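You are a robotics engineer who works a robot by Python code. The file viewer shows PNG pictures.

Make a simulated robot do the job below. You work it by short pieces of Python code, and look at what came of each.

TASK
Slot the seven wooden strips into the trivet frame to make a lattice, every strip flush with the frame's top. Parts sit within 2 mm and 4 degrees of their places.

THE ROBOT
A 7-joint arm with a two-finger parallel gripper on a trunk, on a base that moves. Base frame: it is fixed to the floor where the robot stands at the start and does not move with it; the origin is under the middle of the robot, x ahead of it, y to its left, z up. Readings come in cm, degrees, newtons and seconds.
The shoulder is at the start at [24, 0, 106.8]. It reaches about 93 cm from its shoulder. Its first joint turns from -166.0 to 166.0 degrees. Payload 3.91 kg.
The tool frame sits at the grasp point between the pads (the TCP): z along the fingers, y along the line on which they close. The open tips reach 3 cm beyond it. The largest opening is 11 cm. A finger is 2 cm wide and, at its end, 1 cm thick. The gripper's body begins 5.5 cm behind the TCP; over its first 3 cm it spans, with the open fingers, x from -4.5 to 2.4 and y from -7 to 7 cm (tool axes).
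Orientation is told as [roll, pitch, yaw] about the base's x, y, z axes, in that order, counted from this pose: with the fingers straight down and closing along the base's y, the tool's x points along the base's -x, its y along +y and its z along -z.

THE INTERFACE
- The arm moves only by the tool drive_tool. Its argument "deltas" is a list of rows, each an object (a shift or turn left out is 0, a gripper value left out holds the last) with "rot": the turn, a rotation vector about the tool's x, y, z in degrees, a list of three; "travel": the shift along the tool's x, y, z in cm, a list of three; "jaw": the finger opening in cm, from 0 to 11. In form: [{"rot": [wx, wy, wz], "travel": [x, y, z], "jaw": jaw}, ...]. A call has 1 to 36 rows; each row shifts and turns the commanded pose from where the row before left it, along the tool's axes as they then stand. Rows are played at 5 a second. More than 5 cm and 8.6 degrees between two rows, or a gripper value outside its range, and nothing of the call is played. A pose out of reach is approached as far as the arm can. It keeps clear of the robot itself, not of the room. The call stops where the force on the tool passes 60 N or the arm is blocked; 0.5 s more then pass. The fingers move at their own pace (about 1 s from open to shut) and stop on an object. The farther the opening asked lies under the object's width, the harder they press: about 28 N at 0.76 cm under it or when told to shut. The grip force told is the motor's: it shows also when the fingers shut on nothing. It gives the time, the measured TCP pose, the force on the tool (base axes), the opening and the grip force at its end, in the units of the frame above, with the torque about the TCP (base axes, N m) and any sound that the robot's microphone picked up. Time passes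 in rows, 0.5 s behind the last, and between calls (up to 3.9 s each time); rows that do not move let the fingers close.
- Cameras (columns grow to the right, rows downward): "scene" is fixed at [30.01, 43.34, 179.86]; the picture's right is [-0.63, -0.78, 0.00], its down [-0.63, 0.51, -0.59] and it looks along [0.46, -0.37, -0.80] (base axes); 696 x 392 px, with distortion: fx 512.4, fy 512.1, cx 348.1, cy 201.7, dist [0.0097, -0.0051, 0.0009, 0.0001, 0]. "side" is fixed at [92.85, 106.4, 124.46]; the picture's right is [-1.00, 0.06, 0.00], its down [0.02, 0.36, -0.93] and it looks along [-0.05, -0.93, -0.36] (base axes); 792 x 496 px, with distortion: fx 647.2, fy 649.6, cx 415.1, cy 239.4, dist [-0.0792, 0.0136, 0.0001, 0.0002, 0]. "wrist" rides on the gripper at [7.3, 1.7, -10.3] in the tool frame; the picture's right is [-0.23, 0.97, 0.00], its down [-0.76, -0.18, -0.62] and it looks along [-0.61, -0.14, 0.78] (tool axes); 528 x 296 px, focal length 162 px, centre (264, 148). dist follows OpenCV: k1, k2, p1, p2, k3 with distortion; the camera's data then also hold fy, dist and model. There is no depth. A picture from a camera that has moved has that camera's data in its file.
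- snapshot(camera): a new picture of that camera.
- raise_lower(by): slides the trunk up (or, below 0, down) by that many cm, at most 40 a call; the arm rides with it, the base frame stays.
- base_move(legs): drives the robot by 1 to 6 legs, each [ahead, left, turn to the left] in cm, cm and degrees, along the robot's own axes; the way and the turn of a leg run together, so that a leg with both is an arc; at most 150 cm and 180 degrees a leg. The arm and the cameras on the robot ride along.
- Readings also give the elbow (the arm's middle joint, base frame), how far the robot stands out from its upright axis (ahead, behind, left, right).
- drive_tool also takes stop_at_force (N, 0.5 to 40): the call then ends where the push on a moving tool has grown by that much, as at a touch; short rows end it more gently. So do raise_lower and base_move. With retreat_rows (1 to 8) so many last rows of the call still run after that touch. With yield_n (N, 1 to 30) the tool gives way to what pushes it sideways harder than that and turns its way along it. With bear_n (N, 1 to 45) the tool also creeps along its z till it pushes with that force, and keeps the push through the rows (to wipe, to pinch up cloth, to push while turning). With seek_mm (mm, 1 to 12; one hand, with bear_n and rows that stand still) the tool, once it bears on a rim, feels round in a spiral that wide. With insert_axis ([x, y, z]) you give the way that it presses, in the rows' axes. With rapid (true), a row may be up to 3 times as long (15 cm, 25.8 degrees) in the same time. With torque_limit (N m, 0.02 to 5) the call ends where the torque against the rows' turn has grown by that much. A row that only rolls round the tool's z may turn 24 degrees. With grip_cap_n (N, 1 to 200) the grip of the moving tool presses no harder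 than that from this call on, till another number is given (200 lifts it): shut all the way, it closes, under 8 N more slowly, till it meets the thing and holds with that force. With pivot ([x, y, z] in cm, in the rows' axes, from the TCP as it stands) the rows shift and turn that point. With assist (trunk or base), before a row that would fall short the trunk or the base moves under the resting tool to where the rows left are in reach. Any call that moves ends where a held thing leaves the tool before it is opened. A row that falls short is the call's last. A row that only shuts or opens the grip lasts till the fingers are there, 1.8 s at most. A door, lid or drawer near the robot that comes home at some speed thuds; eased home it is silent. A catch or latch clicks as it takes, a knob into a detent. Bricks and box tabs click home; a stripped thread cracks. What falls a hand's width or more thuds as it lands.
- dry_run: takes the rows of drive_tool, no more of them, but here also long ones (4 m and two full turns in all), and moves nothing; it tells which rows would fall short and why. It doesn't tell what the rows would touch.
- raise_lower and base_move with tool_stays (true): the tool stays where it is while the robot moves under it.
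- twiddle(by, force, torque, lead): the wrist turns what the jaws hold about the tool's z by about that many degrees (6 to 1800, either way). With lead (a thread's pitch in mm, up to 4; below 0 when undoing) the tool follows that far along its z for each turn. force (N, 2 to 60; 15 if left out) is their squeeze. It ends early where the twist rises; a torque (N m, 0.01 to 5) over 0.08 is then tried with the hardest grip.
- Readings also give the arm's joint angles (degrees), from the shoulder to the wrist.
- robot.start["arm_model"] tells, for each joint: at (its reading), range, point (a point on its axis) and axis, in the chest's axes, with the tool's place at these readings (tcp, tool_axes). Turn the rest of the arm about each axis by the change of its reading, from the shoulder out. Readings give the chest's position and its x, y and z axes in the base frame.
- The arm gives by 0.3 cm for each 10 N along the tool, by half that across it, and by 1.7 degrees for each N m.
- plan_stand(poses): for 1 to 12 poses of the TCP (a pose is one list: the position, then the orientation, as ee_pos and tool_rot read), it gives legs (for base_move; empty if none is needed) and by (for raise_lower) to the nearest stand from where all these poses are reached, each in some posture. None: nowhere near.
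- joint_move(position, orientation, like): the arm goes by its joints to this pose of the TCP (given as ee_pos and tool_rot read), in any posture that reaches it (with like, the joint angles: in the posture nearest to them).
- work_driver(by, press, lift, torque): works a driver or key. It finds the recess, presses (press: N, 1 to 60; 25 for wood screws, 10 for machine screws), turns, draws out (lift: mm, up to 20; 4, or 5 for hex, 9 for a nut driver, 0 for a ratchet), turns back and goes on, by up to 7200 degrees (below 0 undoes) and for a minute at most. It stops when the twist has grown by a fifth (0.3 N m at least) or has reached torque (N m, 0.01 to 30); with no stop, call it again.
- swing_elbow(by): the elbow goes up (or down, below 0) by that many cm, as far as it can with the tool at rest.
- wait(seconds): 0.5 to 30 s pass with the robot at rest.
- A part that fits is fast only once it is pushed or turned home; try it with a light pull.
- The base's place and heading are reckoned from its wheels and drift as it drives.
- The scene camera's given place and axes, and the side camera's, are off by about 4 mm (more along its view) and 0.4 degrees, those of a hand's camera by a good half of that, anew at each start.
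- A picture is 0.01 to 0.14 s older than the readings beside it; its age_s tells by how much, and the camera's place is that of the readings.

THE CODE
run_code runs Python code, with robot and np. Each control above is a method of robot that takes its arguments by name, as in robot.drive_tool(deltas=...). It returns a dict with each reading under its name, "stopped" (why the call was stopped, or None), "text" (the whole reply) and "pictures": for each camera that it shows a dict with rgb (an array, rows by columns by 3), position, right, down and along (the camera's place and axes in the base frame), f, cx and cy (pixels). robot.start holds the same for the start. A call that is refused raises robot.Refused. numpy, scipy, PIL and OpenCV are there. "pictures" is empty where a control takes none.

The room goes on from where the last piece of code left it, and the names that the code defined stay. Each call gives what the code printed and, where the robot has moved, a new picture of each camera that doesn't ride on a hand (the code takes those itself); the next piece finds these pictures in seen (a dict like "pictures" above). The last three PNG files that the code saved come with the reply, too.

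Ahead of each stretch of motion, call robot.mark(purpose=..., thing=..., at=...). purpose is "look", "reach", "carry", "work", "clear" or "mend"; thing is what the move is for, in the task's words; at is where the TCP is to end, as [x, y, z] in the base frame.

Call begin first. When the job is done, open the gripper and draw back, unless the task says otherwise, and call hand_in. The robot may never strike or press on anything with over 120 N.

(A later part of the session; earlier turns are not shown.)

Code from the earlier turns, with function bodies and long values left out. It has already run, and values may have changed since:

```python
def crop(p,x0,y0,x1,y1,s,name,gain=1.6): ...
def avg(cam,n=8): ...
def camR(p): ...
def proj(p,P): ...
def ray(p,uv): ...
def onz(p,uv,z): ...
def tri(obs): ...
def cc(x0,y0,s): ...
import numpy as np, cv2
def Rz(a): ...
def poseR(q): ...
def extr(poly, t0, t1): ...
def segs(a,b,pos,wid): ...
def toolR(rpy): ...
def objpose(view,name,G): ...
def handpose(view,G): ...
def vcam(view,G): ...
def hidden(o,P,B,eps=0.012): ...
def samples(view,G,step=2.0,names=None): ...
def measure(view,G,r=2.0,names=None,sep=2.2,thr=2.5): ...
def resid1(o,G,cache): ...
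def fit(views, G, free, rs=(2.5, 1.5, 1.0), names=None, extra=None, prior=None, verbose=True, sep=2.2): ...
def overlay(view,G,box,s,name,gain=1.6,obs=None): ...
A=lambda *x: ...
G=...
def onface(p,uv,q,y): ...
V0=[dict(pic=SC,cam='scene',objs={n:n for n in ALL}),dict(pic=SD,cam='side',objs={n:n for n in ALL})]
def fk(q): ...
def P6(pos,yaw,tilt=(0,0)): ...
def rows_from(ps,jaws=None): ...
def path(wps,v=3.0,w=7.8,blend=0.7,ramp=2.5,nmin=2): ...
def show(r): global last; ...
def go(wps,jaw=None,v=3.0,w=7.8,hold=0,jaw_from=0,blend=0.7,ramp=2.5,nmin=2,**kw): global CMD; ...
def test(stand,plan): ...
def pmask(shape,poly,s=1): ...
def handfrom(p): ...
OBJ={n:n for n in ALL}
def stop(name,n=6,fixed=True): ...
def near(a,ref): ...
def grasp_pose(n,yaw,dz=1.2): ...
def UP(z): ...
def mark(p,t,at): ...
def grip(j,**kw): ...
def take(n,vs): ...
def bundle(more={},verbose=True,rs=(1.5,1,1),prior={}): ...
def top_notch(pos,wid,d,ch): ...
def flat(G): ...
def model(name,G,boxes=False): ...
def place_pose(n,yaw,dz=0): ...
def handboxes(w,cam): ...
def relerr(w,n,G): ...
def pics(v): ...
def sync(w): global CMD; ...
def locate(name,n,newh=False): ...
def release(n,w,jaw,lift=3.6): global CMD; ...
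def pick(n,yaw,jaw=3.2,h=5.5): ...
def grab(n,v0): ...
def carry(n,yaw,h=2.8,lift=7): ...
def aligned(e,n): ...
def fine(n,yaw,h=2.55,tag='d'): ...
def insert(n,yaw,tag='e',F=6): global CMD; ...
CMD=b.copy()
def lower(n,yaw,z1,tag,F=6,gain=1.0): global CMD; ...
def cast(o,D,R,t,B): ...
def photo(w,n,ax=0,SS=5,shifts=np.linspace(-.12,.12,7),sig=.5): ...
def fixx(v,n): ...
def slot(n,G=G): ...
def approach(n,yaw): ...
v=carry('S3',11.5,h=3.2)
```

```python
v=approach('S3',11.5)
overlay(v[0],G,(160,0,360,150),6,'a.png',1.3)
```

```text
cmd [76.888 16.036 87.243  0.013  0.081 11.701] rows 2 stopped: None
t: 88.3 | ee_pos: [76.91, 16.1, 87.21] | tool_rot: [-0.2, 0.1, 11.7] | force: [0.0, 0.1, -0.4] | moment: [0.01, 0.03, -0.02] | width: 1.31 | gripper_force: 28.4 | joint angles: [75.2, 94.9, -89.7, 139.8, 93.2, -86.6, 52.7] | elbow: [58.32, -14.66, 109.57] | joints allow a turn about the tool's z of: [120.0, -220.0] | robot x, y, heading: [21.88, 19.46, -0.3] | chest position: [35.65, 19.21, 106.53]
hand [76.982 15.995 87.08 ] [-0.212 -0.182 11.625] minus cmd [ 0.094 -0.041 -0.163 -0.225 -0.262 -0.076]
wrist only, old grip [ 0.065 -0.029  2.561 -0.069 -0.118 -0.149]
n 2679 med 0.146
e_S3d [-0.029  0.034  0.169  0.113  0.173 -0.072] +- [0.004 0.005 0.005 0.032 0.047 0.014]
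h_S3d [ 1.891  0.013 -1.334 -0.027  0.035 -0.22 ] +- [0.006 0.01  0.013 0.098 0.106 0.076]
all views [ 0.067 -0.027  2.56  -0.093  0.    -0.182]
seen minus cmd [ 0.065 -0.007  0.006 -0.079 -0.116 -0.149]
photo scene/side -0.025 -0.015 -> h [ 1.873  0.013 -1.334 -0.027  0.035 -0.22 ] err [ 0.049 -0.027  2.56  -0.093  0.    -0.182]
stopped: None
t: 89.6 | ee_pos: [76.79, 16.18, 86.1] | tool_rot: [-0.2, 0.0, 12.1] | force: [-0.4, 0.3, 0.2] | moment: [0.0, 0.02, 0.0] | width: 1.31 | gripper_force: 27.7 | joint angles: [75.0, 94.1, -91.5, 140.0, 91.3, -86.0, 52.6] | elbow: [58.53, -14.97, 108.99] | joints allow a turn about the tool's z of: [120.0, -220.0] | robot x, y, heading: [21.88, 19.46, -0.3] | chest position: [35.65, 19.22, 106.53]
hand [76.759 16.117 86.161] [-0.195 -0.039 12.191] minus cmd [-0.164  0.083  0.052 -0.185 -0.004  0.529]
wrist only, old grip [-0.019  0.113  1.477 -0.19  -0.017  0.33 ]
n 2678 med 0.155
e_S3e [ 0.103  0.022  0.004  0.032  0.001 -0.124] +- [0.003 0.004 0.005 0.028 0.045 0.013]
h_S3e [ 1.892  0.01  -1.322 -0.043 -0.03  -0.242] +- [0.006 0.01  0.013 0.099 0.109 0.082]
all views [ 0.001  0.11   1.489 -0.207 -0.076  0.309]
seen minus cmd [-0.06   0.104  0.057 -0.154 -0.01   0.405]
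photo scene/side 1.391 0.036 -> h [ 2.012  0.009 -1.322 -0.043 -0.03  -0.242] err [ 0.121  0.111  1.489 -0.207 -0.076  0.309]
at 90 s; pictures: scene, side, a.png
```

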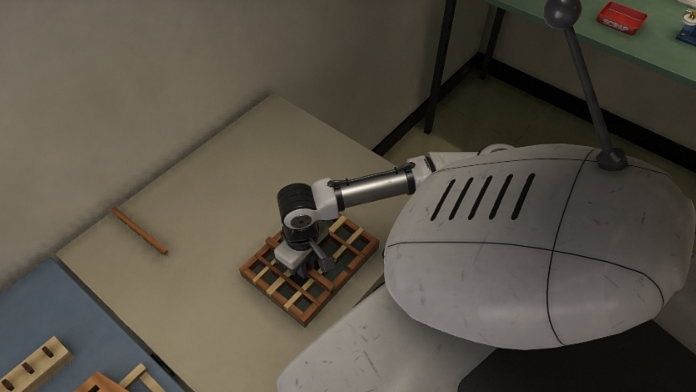

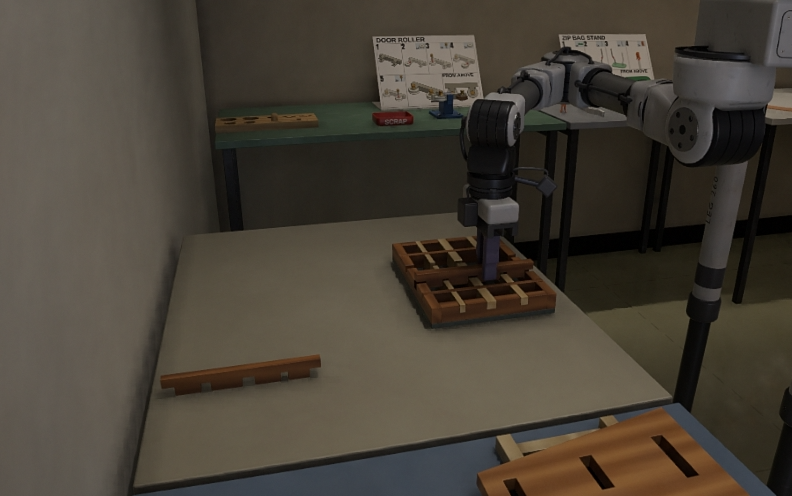

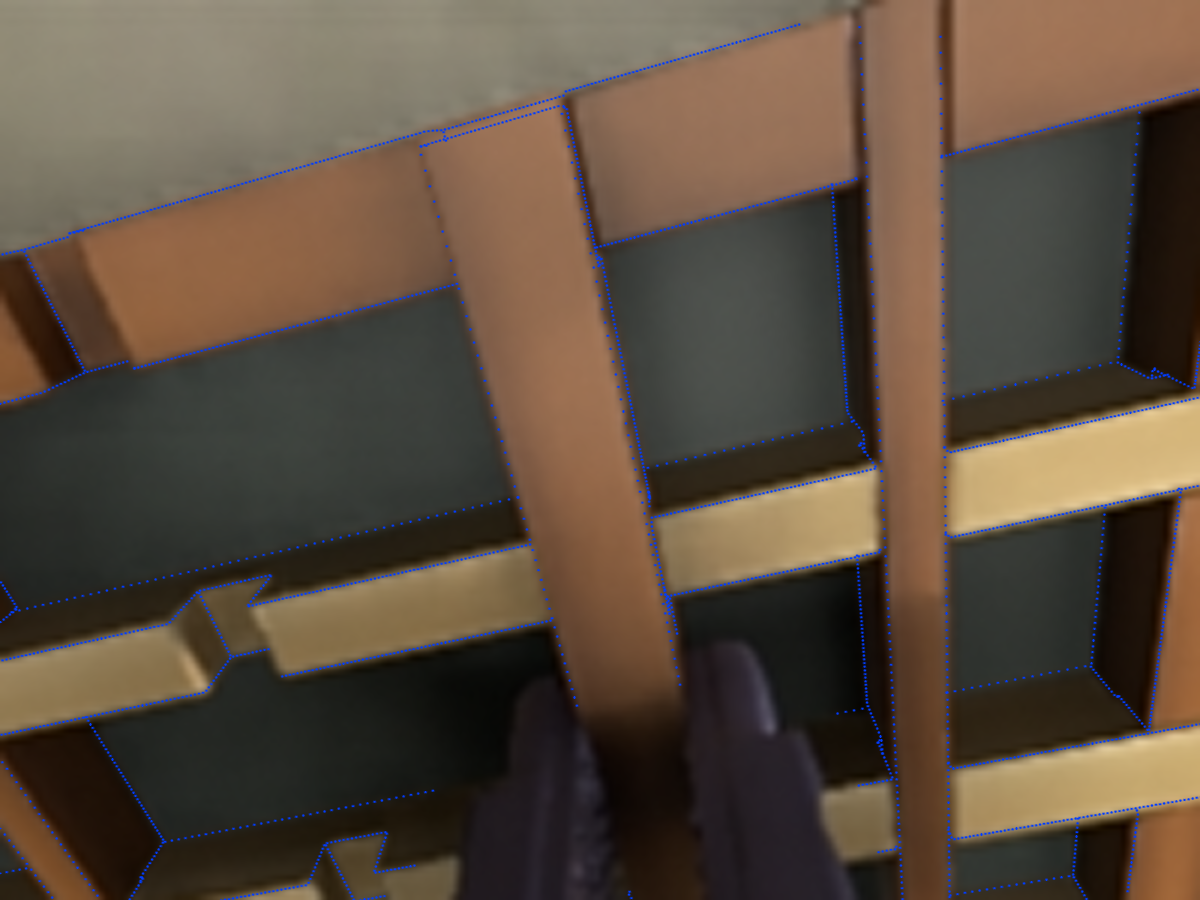

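```python
G[OBJ['S3']][0]=1.892
def nudge(n,yaw,z1,tag,gain=.8):
    p=place_pose(n,yaw); q=CMD-UP(CMD[2]-p[2]); go([q+gain*(p-q)+UP(z1)],v=1,ramp=1,stop_at_force=3); return locate(n+tag,n)
v=nudge('S3',11.5,1.3,'e2')
e=relerr(v[0],'S3',G)
if aligned(e,'S3'): v=lower('S3',11.5,-.3,'f',F=8,gain=.6)
pics(v)
```

```text
cmd [76.88  16.057 85.978  0.002  0.015 11.819] rows 2 stopped: None
t: 90.7 | ee_pos: [76.79, 16.1, 85.74] | tool_rot: [0.2, -0.1, 11.9] | force: [-0.1, -0.2, 0.8] | moment: [-0.02, 0.01, 0.01] | width: 1.31 | gripper_force: 27.8 | joint angles: [75.4, 94.8, -91.9, 140.0, 91.7, -85.0, 52.4] | elbow: [58.11, -14.98, 109.24] | joints allow a turn about the tool's z of: [120.0, -220.0] | robot x, y, heading: [21.87, 19.46, -0.3] | chest position: [35.67, 19.06, 106.36]
hand [76.814 16.092 85.842] [ 0.183 -0.213 11.824] minus cmd [-0.065  0.035 -0.137  0.181 -0.227  0.005]
wrist only, old grip [-0.087  0.015  1.185  0.192 -0.153 -0.004]
n 2669 med 0.157
e_S3e2 [-0.021 -0.062  0.015  0.024  0.106 -0.073] +- [0.003 0.004 0.004 0.027 0.045 0.013]
h_S3e2 [ 1.892  0.003 -1.351 -0.065  0.007 -0.267] +- [0.006 0.009 0.013 0.099 0.113 0.078]
all views [-0.087  0.01   1.155  0.164 -0.106 -0.031]
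seen minus cmd [-0.086 -0.027 -0.122  0.226 -0.129 -0.068]
at 91 s; pictures: scene, side, a.png, b.png, c.png
```

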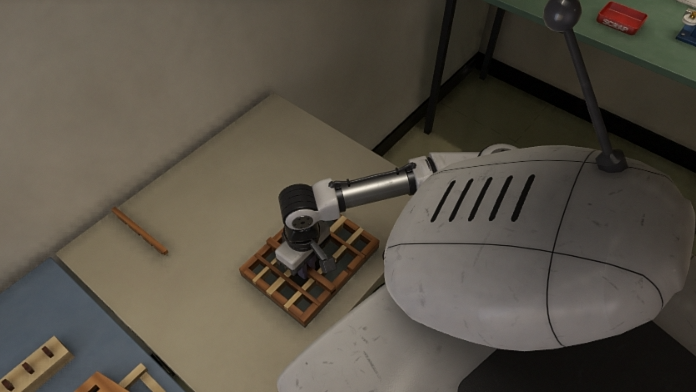

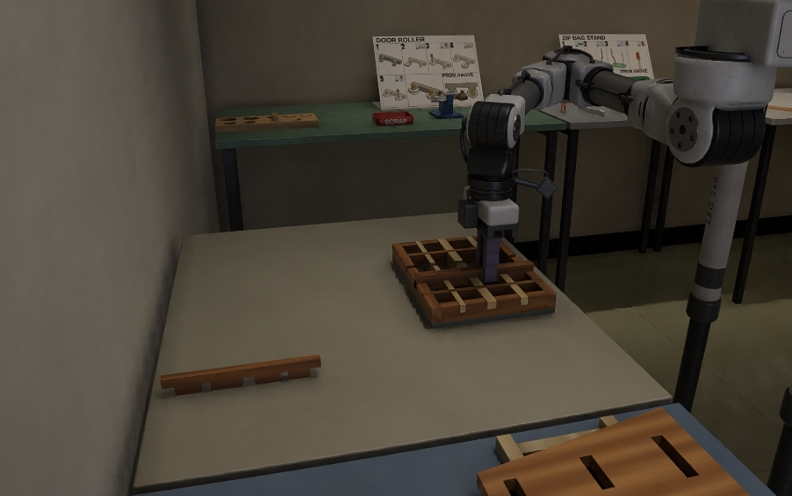

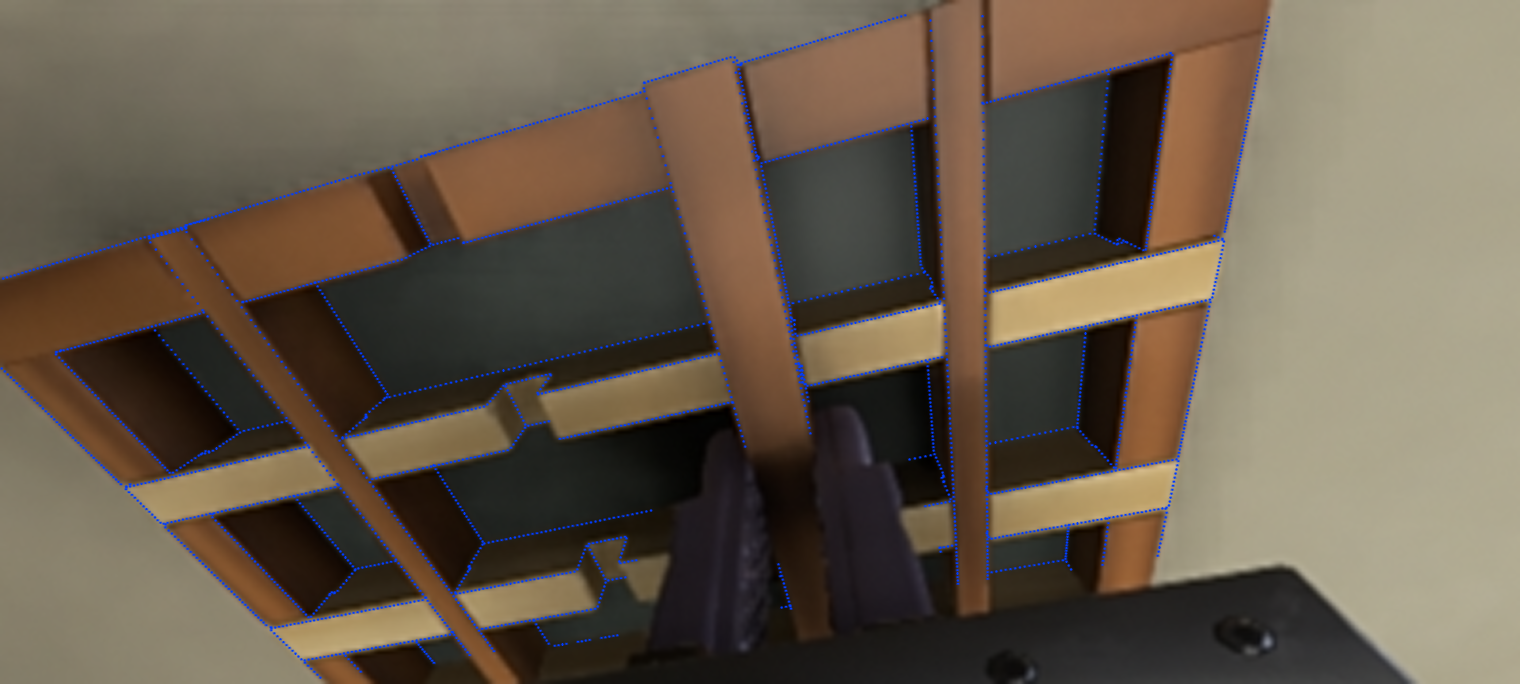

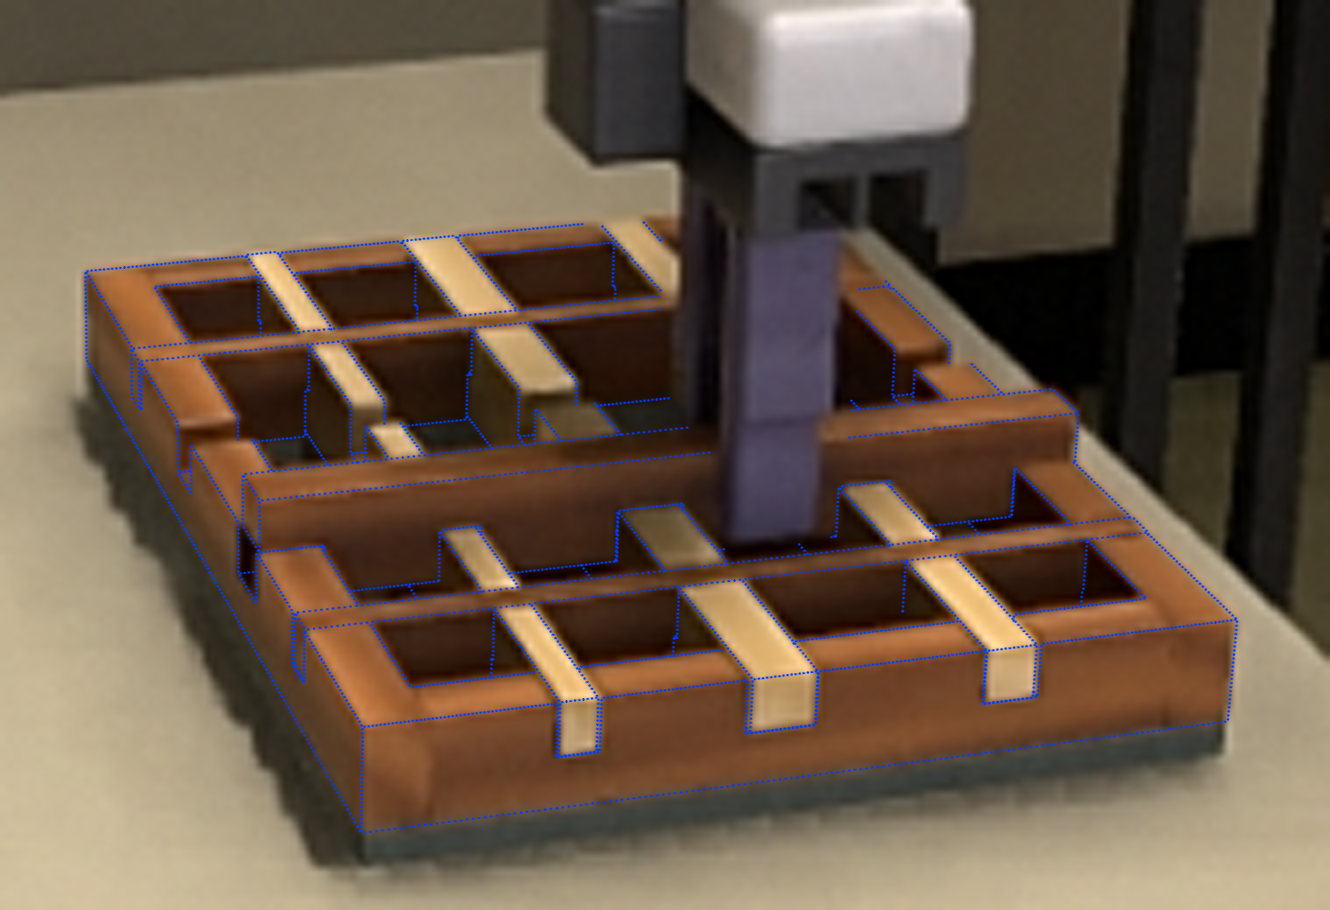

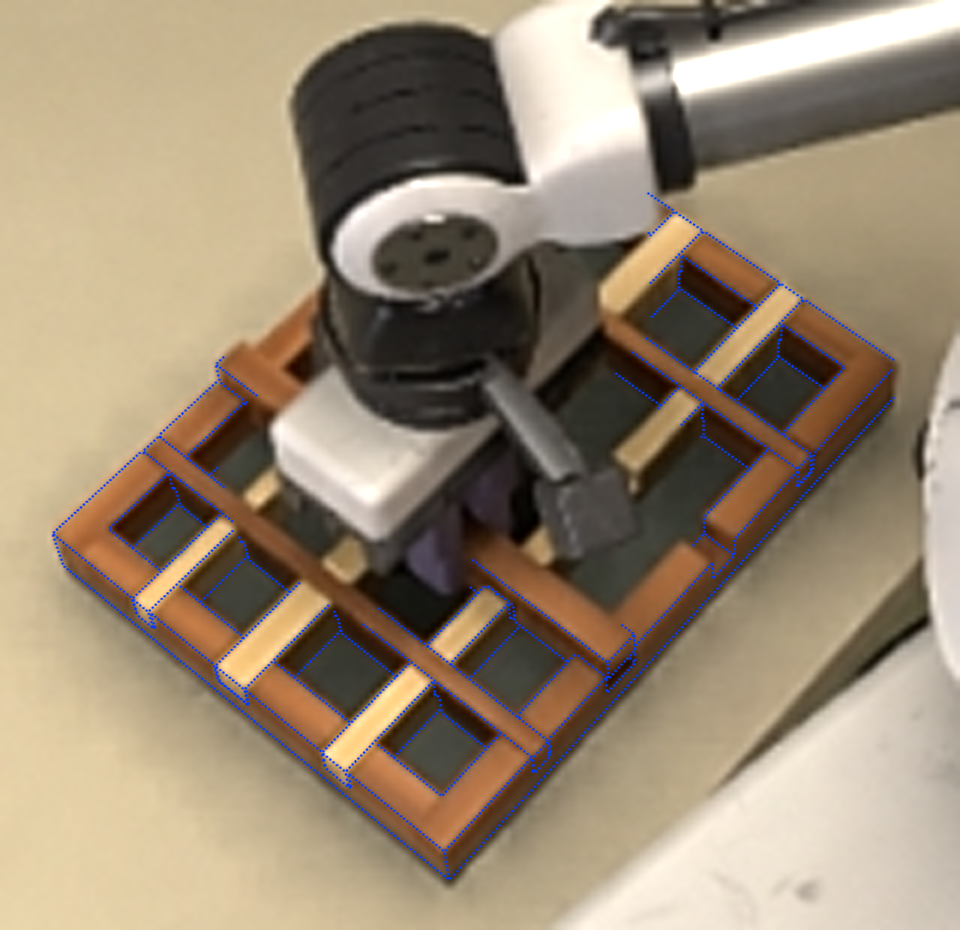

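```python
def lower(n,yaw,z1,tag,F=6,gain=1.0,first=.08):
    global CMD
    p=place_pose(n,yaw); h=CMD[2]-p[2]; q=CMD-UP(h); p=q+gain*(p-q)
    zs=np.r_[h-first,np.linspace(h-first-.17,z1,int(np.ceil((h-.25-z1)/.33))+1)]
    ps=[CMD]+[p+UP(z) for z in zs]
    r=robot.drive_tool(deltas=rows_from(ps),stop_at_force=F); CMD=ps[-1].copy(); print('stopped:',r['stopped']); show(r)
    return locate(n+tag,n)
v=lower('S3',11.5,-.3,'f',F=8,gain=.75,first=0)
pics(v)
```

```text
stopped: None
t: 92.2 | ee_pos: [76.8, 16.1, 84.45] | tool_rot: [0.2, -0.1, 11.8] | force: [-0.6, -1.6, 3.2] | moment: [0.0, 0.04, 0.0] | width: 1.31 | gripper_force: 28.0 | joint angles: [75.1, 93.8, -94.1, 139.8, 89.4, -84.3, 52.5] | elbow: [58.14, -14.92, 108.75] | joints allow a turn about the tool's z of: [120.0, -220.0] | robot x, y, heading: [21.88, 19.46, -0.3] | chest position: [35.72, 19.09, 106.55]
hand [76.843 15.995 84.597] [ 0.147 -0.087 11.781] minus cmd [-0.017 -0.043  0.191  0.041 -0.053  0.006]
wrist only, old grip [ 0.017 -0.01  -0.017  0.158 -0.1   -0.035]
n 2712 med 0.16
e_S3f [ 0.056  0.038  0.087  0.074  0.002 -0.033] +- [0.002 0.004 0.004 0.023 0.042 0.012]
h_S3f [ 1.894  0.006 -1.327 -0.07   0.095 -0.343] +- [0.006 0.009 0.014 0.099 0.123 0.073]
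all views [ 0.019 -0.006  0.005  0.15  -0.004 -0.109]
seen minus cmd [ 0.039 -0.006  0.279  0.113 -0.066 -0.027]
at 92 s; pictures: scene, side, a.png, b.png, c.png
```

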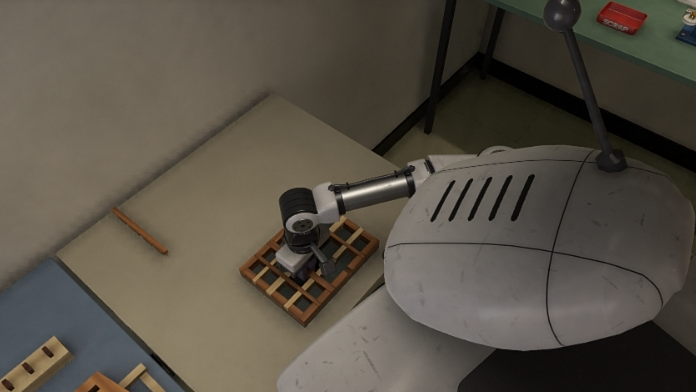

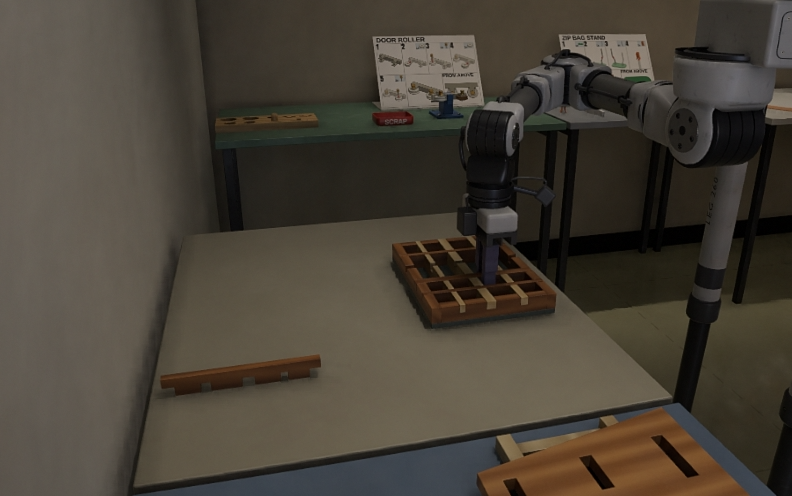

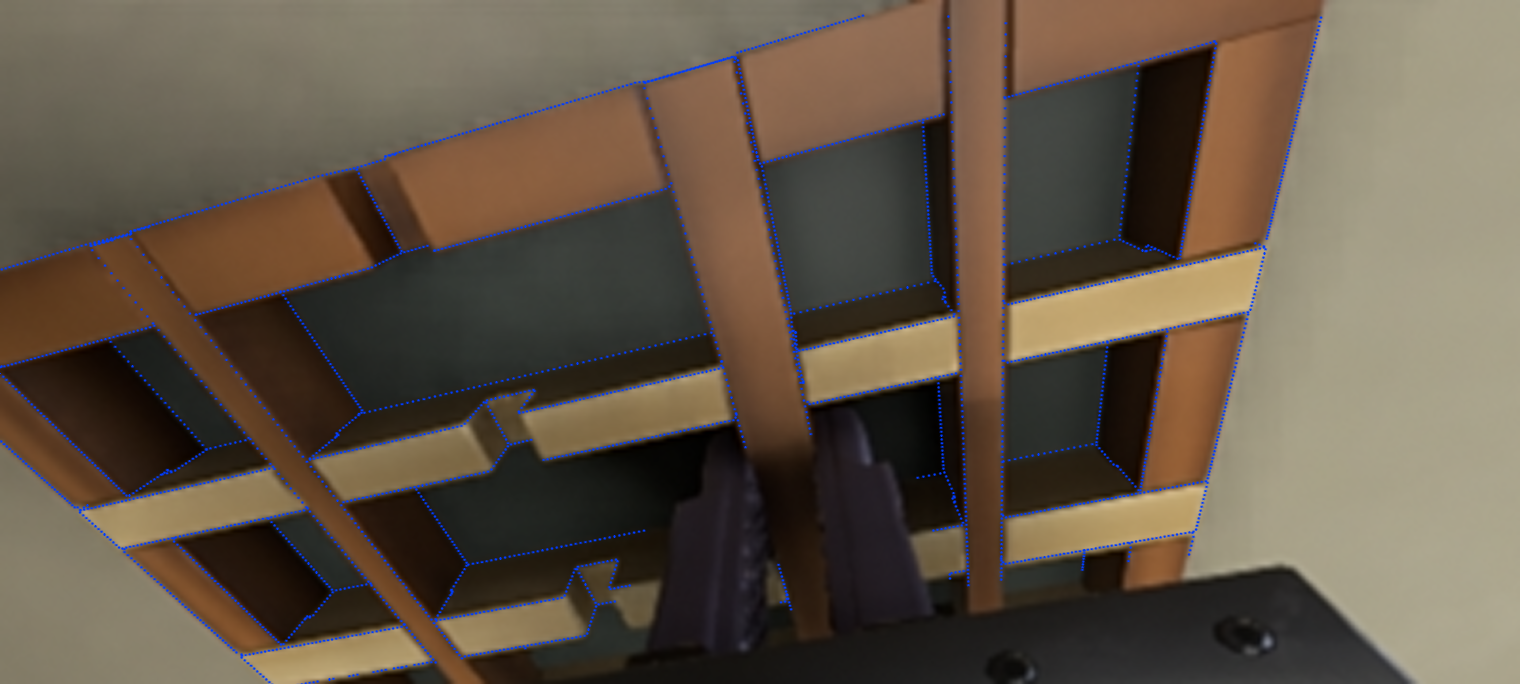

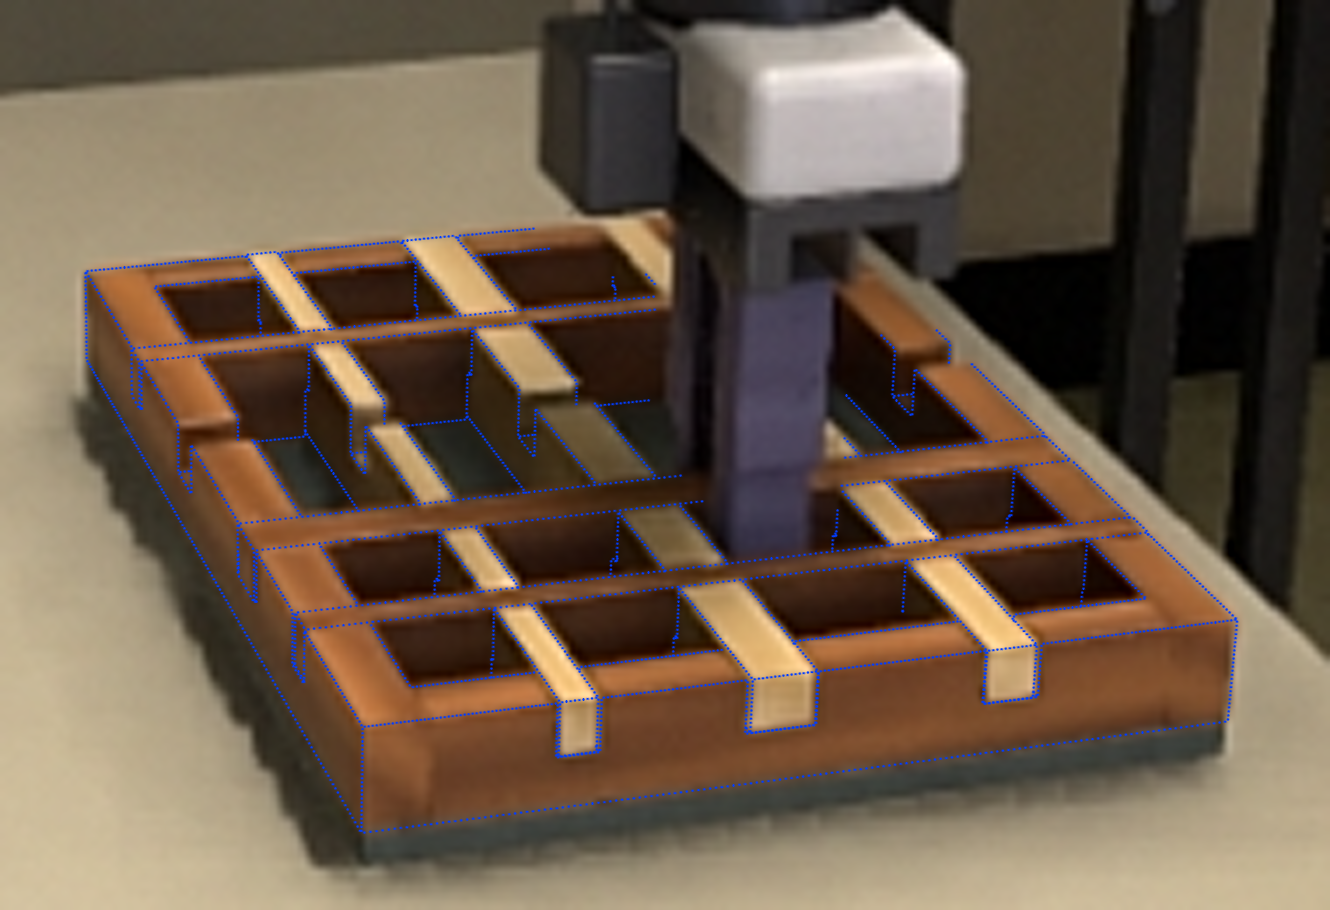

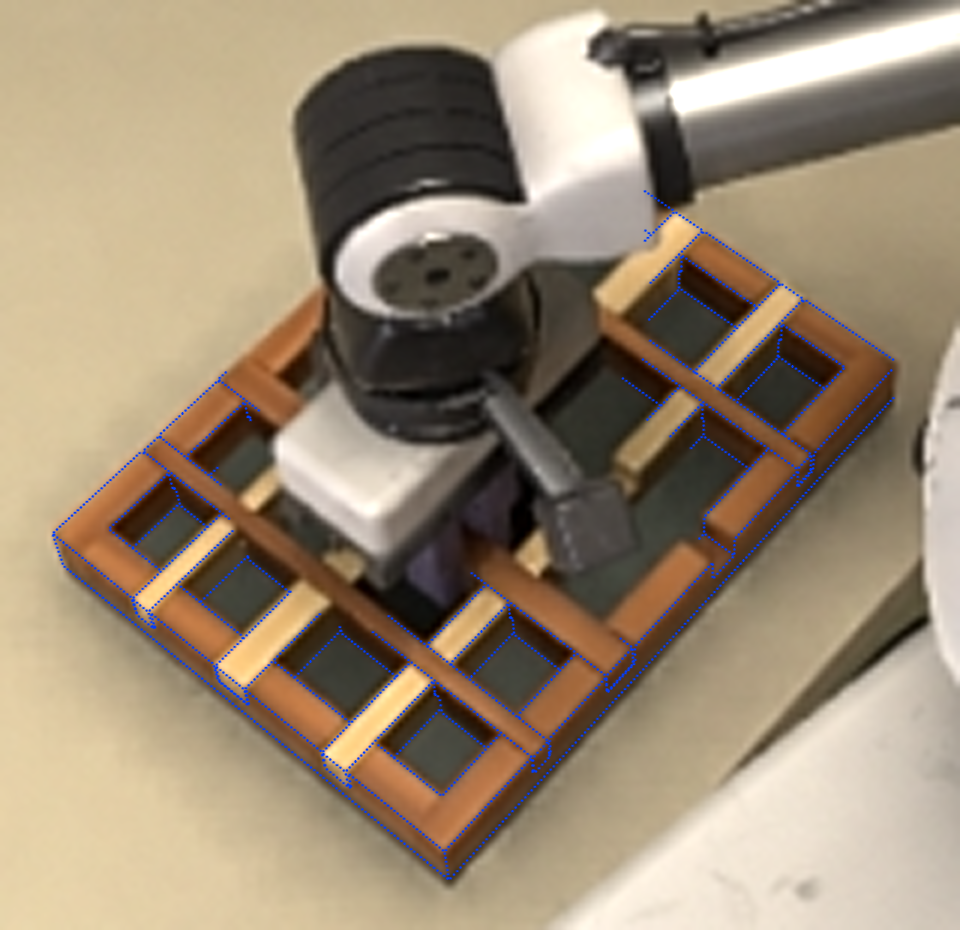

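```python
pc=vcam(V0[0],G); ed=onz(pc,[cc(50,90,3.5)(782,12),cc(50,90,3.5)(22,573)],80.0); t_=ed[1]-ed[0]; t_/=np.linalg.norm(t_)
dw=np.cross(grasp_pose('S2',12.4)[:3]-ed[0],t_)[2]; print('grasp to table back edge',dw); assert abs(dw)>7.8
release('S3',v[0],2.8)
v=pick('S2',12.4,jaw=3.2)
overlay(v[0],G,(60,0,460,180),3.8,'a.png',1.2)
```

```text
grasp to table back edge -8.571954545039363
stopped None
t: 93.7 | ee_pos: [76.92, 16.14, 88.03] | tool_rot: [0.1, -0.1, 11.9] | force: [0.3, -0.3, 0.1] | moment: [-0.01, 0.01, 0.03] | width: 2.8 | gripper_force: 0.0 | joint angles: [75.4, 95.6, -87.9, 139.7, 95.2, -86.9, 52.2] | elbow: [58.01, -14.88, 110.03] | joints allow a turn about the tool's z of: [120.0, -220.0] | robot x, y, heading: [21.88, 19.46, -0.3] | chest position: [35.74, 19.1, 106.54]
every row is in reach
cmd [111.749  39.553  83.705   0.      0.     12.392] rows 19 stopped: None
t: 97.9 | ee_pos: [111.68, 39.63, 83.45] | tool_rot: [0.1, 0.3, 12.2] | force: [-0.4, 0.4, -0.1] | moment: [0.0, 0.03, 0.0] | width: 3.21 | gripper_force: 0.1 | joint angles: [4.6, 88.6, -93.7, 44.1, 91.8, -86.8, 27.0] | elbow: [81.69, 19.62, 105.8] | joints allow a turn about the tool's z of: [140.0, -200.0] | robot x, y, heading: [21.88, 19.46, -0.3] | chest position: [35.65, 19.14, 107.09]
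hand [111.715  39.569  83.472] [-0.08   0.24  12.284] minus cmd [-0.034  0.016 -0.234 -0.08   0.24  -0.107]
seen minus cmd [-0.041  0.046  0.206 -0.15   0.29   0.217]
strip in hand frame [-1.912 -0.043 -1.566]
at 98 s; pictures: scene, side, a.png
```

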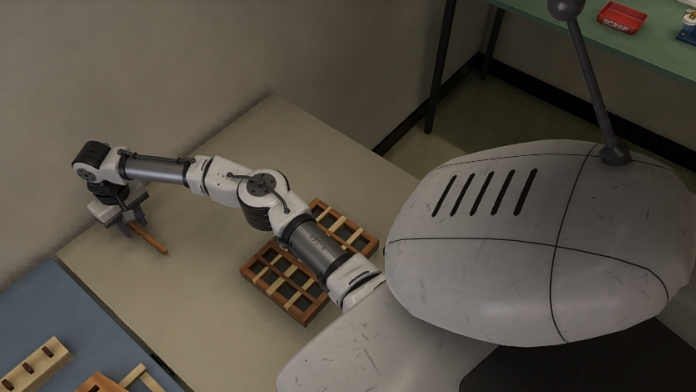

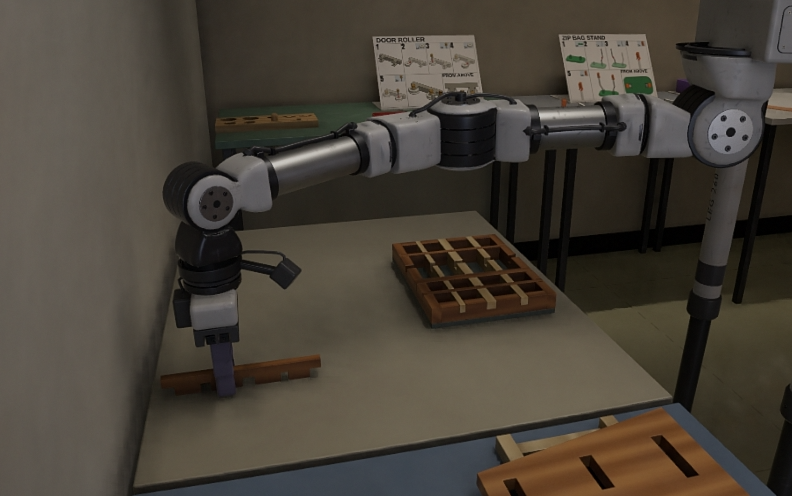

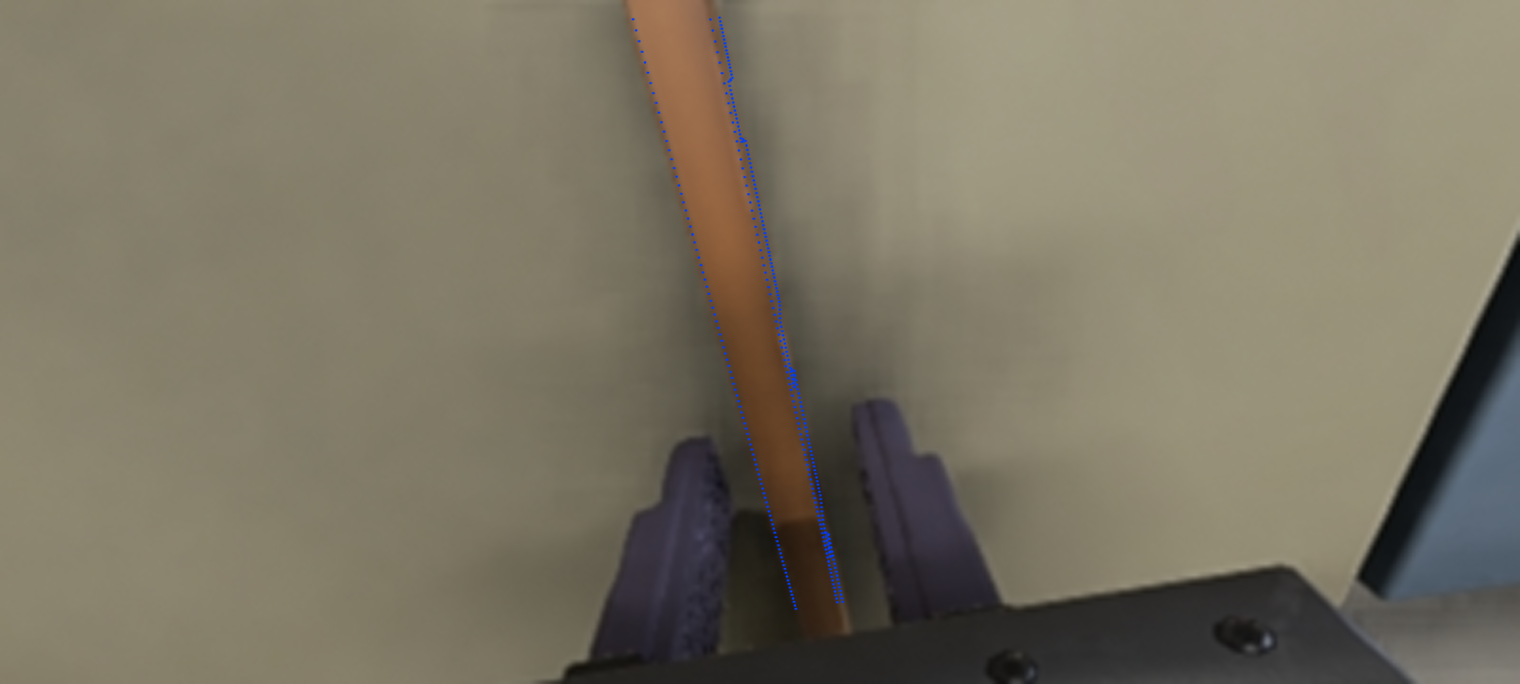

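```python
G['e_S2a']=A(.1,-.03,.04,0,.05,0)
v=grab('S2',v)
assert .9<last['width']<1.15
v=carry('S2',191.5,h=3.4)
k=OBJ['S2']
fit(v,G,{'e_S2c':.3,k:[.3,.02,.3,.1,.5,.1]},rs=(2,1.5,1,1),sep=1.8)
def fixx(v,n):
    d1,_=photo(v[1],n); d2,_=photo(v[2],n); d=np.clip(.3*d1+.7*d2 if abs(d1-d2)<.1 else d2,-.12,.12); h=G[OBJ[n]]; h[:3]+=poseR(h)[:,0]*d
    print('photo scene/side',round(d1,3),round(d2,3),'-> h',h,'err',relerr(v[0],n,G))
fixx(v,'S2'); pics(v)
```

```text
t: 98.9 | ee_pos: [111.67, 39.64, 83.49] | tool_rot: [0.1, 0.3, 12.2] | force: [-0.1, -0.3, -0.3] | mean force: [-0.24, 0.15, -0.13] | moment: [-0.02, 0.01, -0.02] | width: 0.99 | gripper_force: 28.3 | joint angles: [4.6, 88.7, -93.7, 44.2, 91.8, -86.8, 27.1] | elbow: [81.69, 19.62, 105.8] | joints allow a turn about the tool's z of: [140.0, -200.0] | robot x, y, heading: [21.88, 19.46, -0.3] | chest position: [35.65, 19.14, 107.09]
in hand [  -2.006    0.      -1.166    0.       0.289 -180.   ]
hand [111.706  39.584  83.512] [-0.059  0.233 12.292] minus cmd [-0.003 -0.016 -0.4    0.091 -0.057 -0.317]
n 1777 med 0.169
e_S2b [ 0.108 -0.035  0.013 -0.022  0.061 -0.001] +- [0.026 0.017 0.025 0.05  0.049 0.047]
h_S2 [  -2.005    0.02    -1.182    0.004    0.279 -180.047] +- [0.028 0.007 0.026 0.097 0.067 0.07 ]
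every row is in reach
cmd [ 77.884  10.531  87.928   0.004   0.279 191.562] rows 27 stopped: None
t: 104.8 | ee_pos: [77.91, 10.43, 87.76] | tool_rot: [0.0, 0.3, -168.0] | force: [-0.1, 0.7, -0.1] | moment: [-0.04, 0.01, -0.01] | width: 0.99 | gripper_force: 28.1 | joint angles: [83.0, 88.7, -86.7, 136.3, 91.2, -93.0, -138.8] | elbow: [53.32, -16.36, 106.08] | joints allow a turn about the tool's z of: [310.0, -30.0] | robot x, y, heading: [21.88, 19.46, -0.3] | chest position: [35.72, 19.2, 106.77]
hand [77.954 10.337 87.799] [  -0.12     0.351 -168.139] minus cmd [ 0.07  -0.194 -0.129 -0.124  0.072  0.299]
wrist only, old grip [ 0.133 -0.139  3.299  0.179  0.142  0.473]
n 3004 med 0.202
e_S2c [0.093 0.066 0.034 0.005 0.219 0.172] +- [0.004 0.004 0.004 0.025 0.035 0.013]
h_S2c [  -1.969   -0.003   -1.147   -0.023    0.213 -180.061] +- [0.028 0.005 0.011 0.095 0.109 0.057]
all views [ 0.096 -0.116  3.335  0.148  0.075  0.458]
seen minus cmd [ 0.164 -0.127 -0.095 -0.175 -0.141  0.471]
n 3015 med 0.204
e_S2c [0.094 0.066 0.034 0.007 0.22  0.171] +- [0.004 0.004 0.004 0.025 0.035 0.013]
h_S2c [  -1.944   -0.005   -1.147   -0.045    0.235 -180.076] +- [0.031 0.005 0.011 0.095 0.11  0.056]
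photo scene/side -0.019 -0.004 -> h [  -1.936   -0.005   -1.147   -0.045    0.235 -180.076] err [ 0.063 -0.114  3.335  0.127  0.098  0.442]
at 105 s; pictures: scene, side, a.png, b.png, c.png
```

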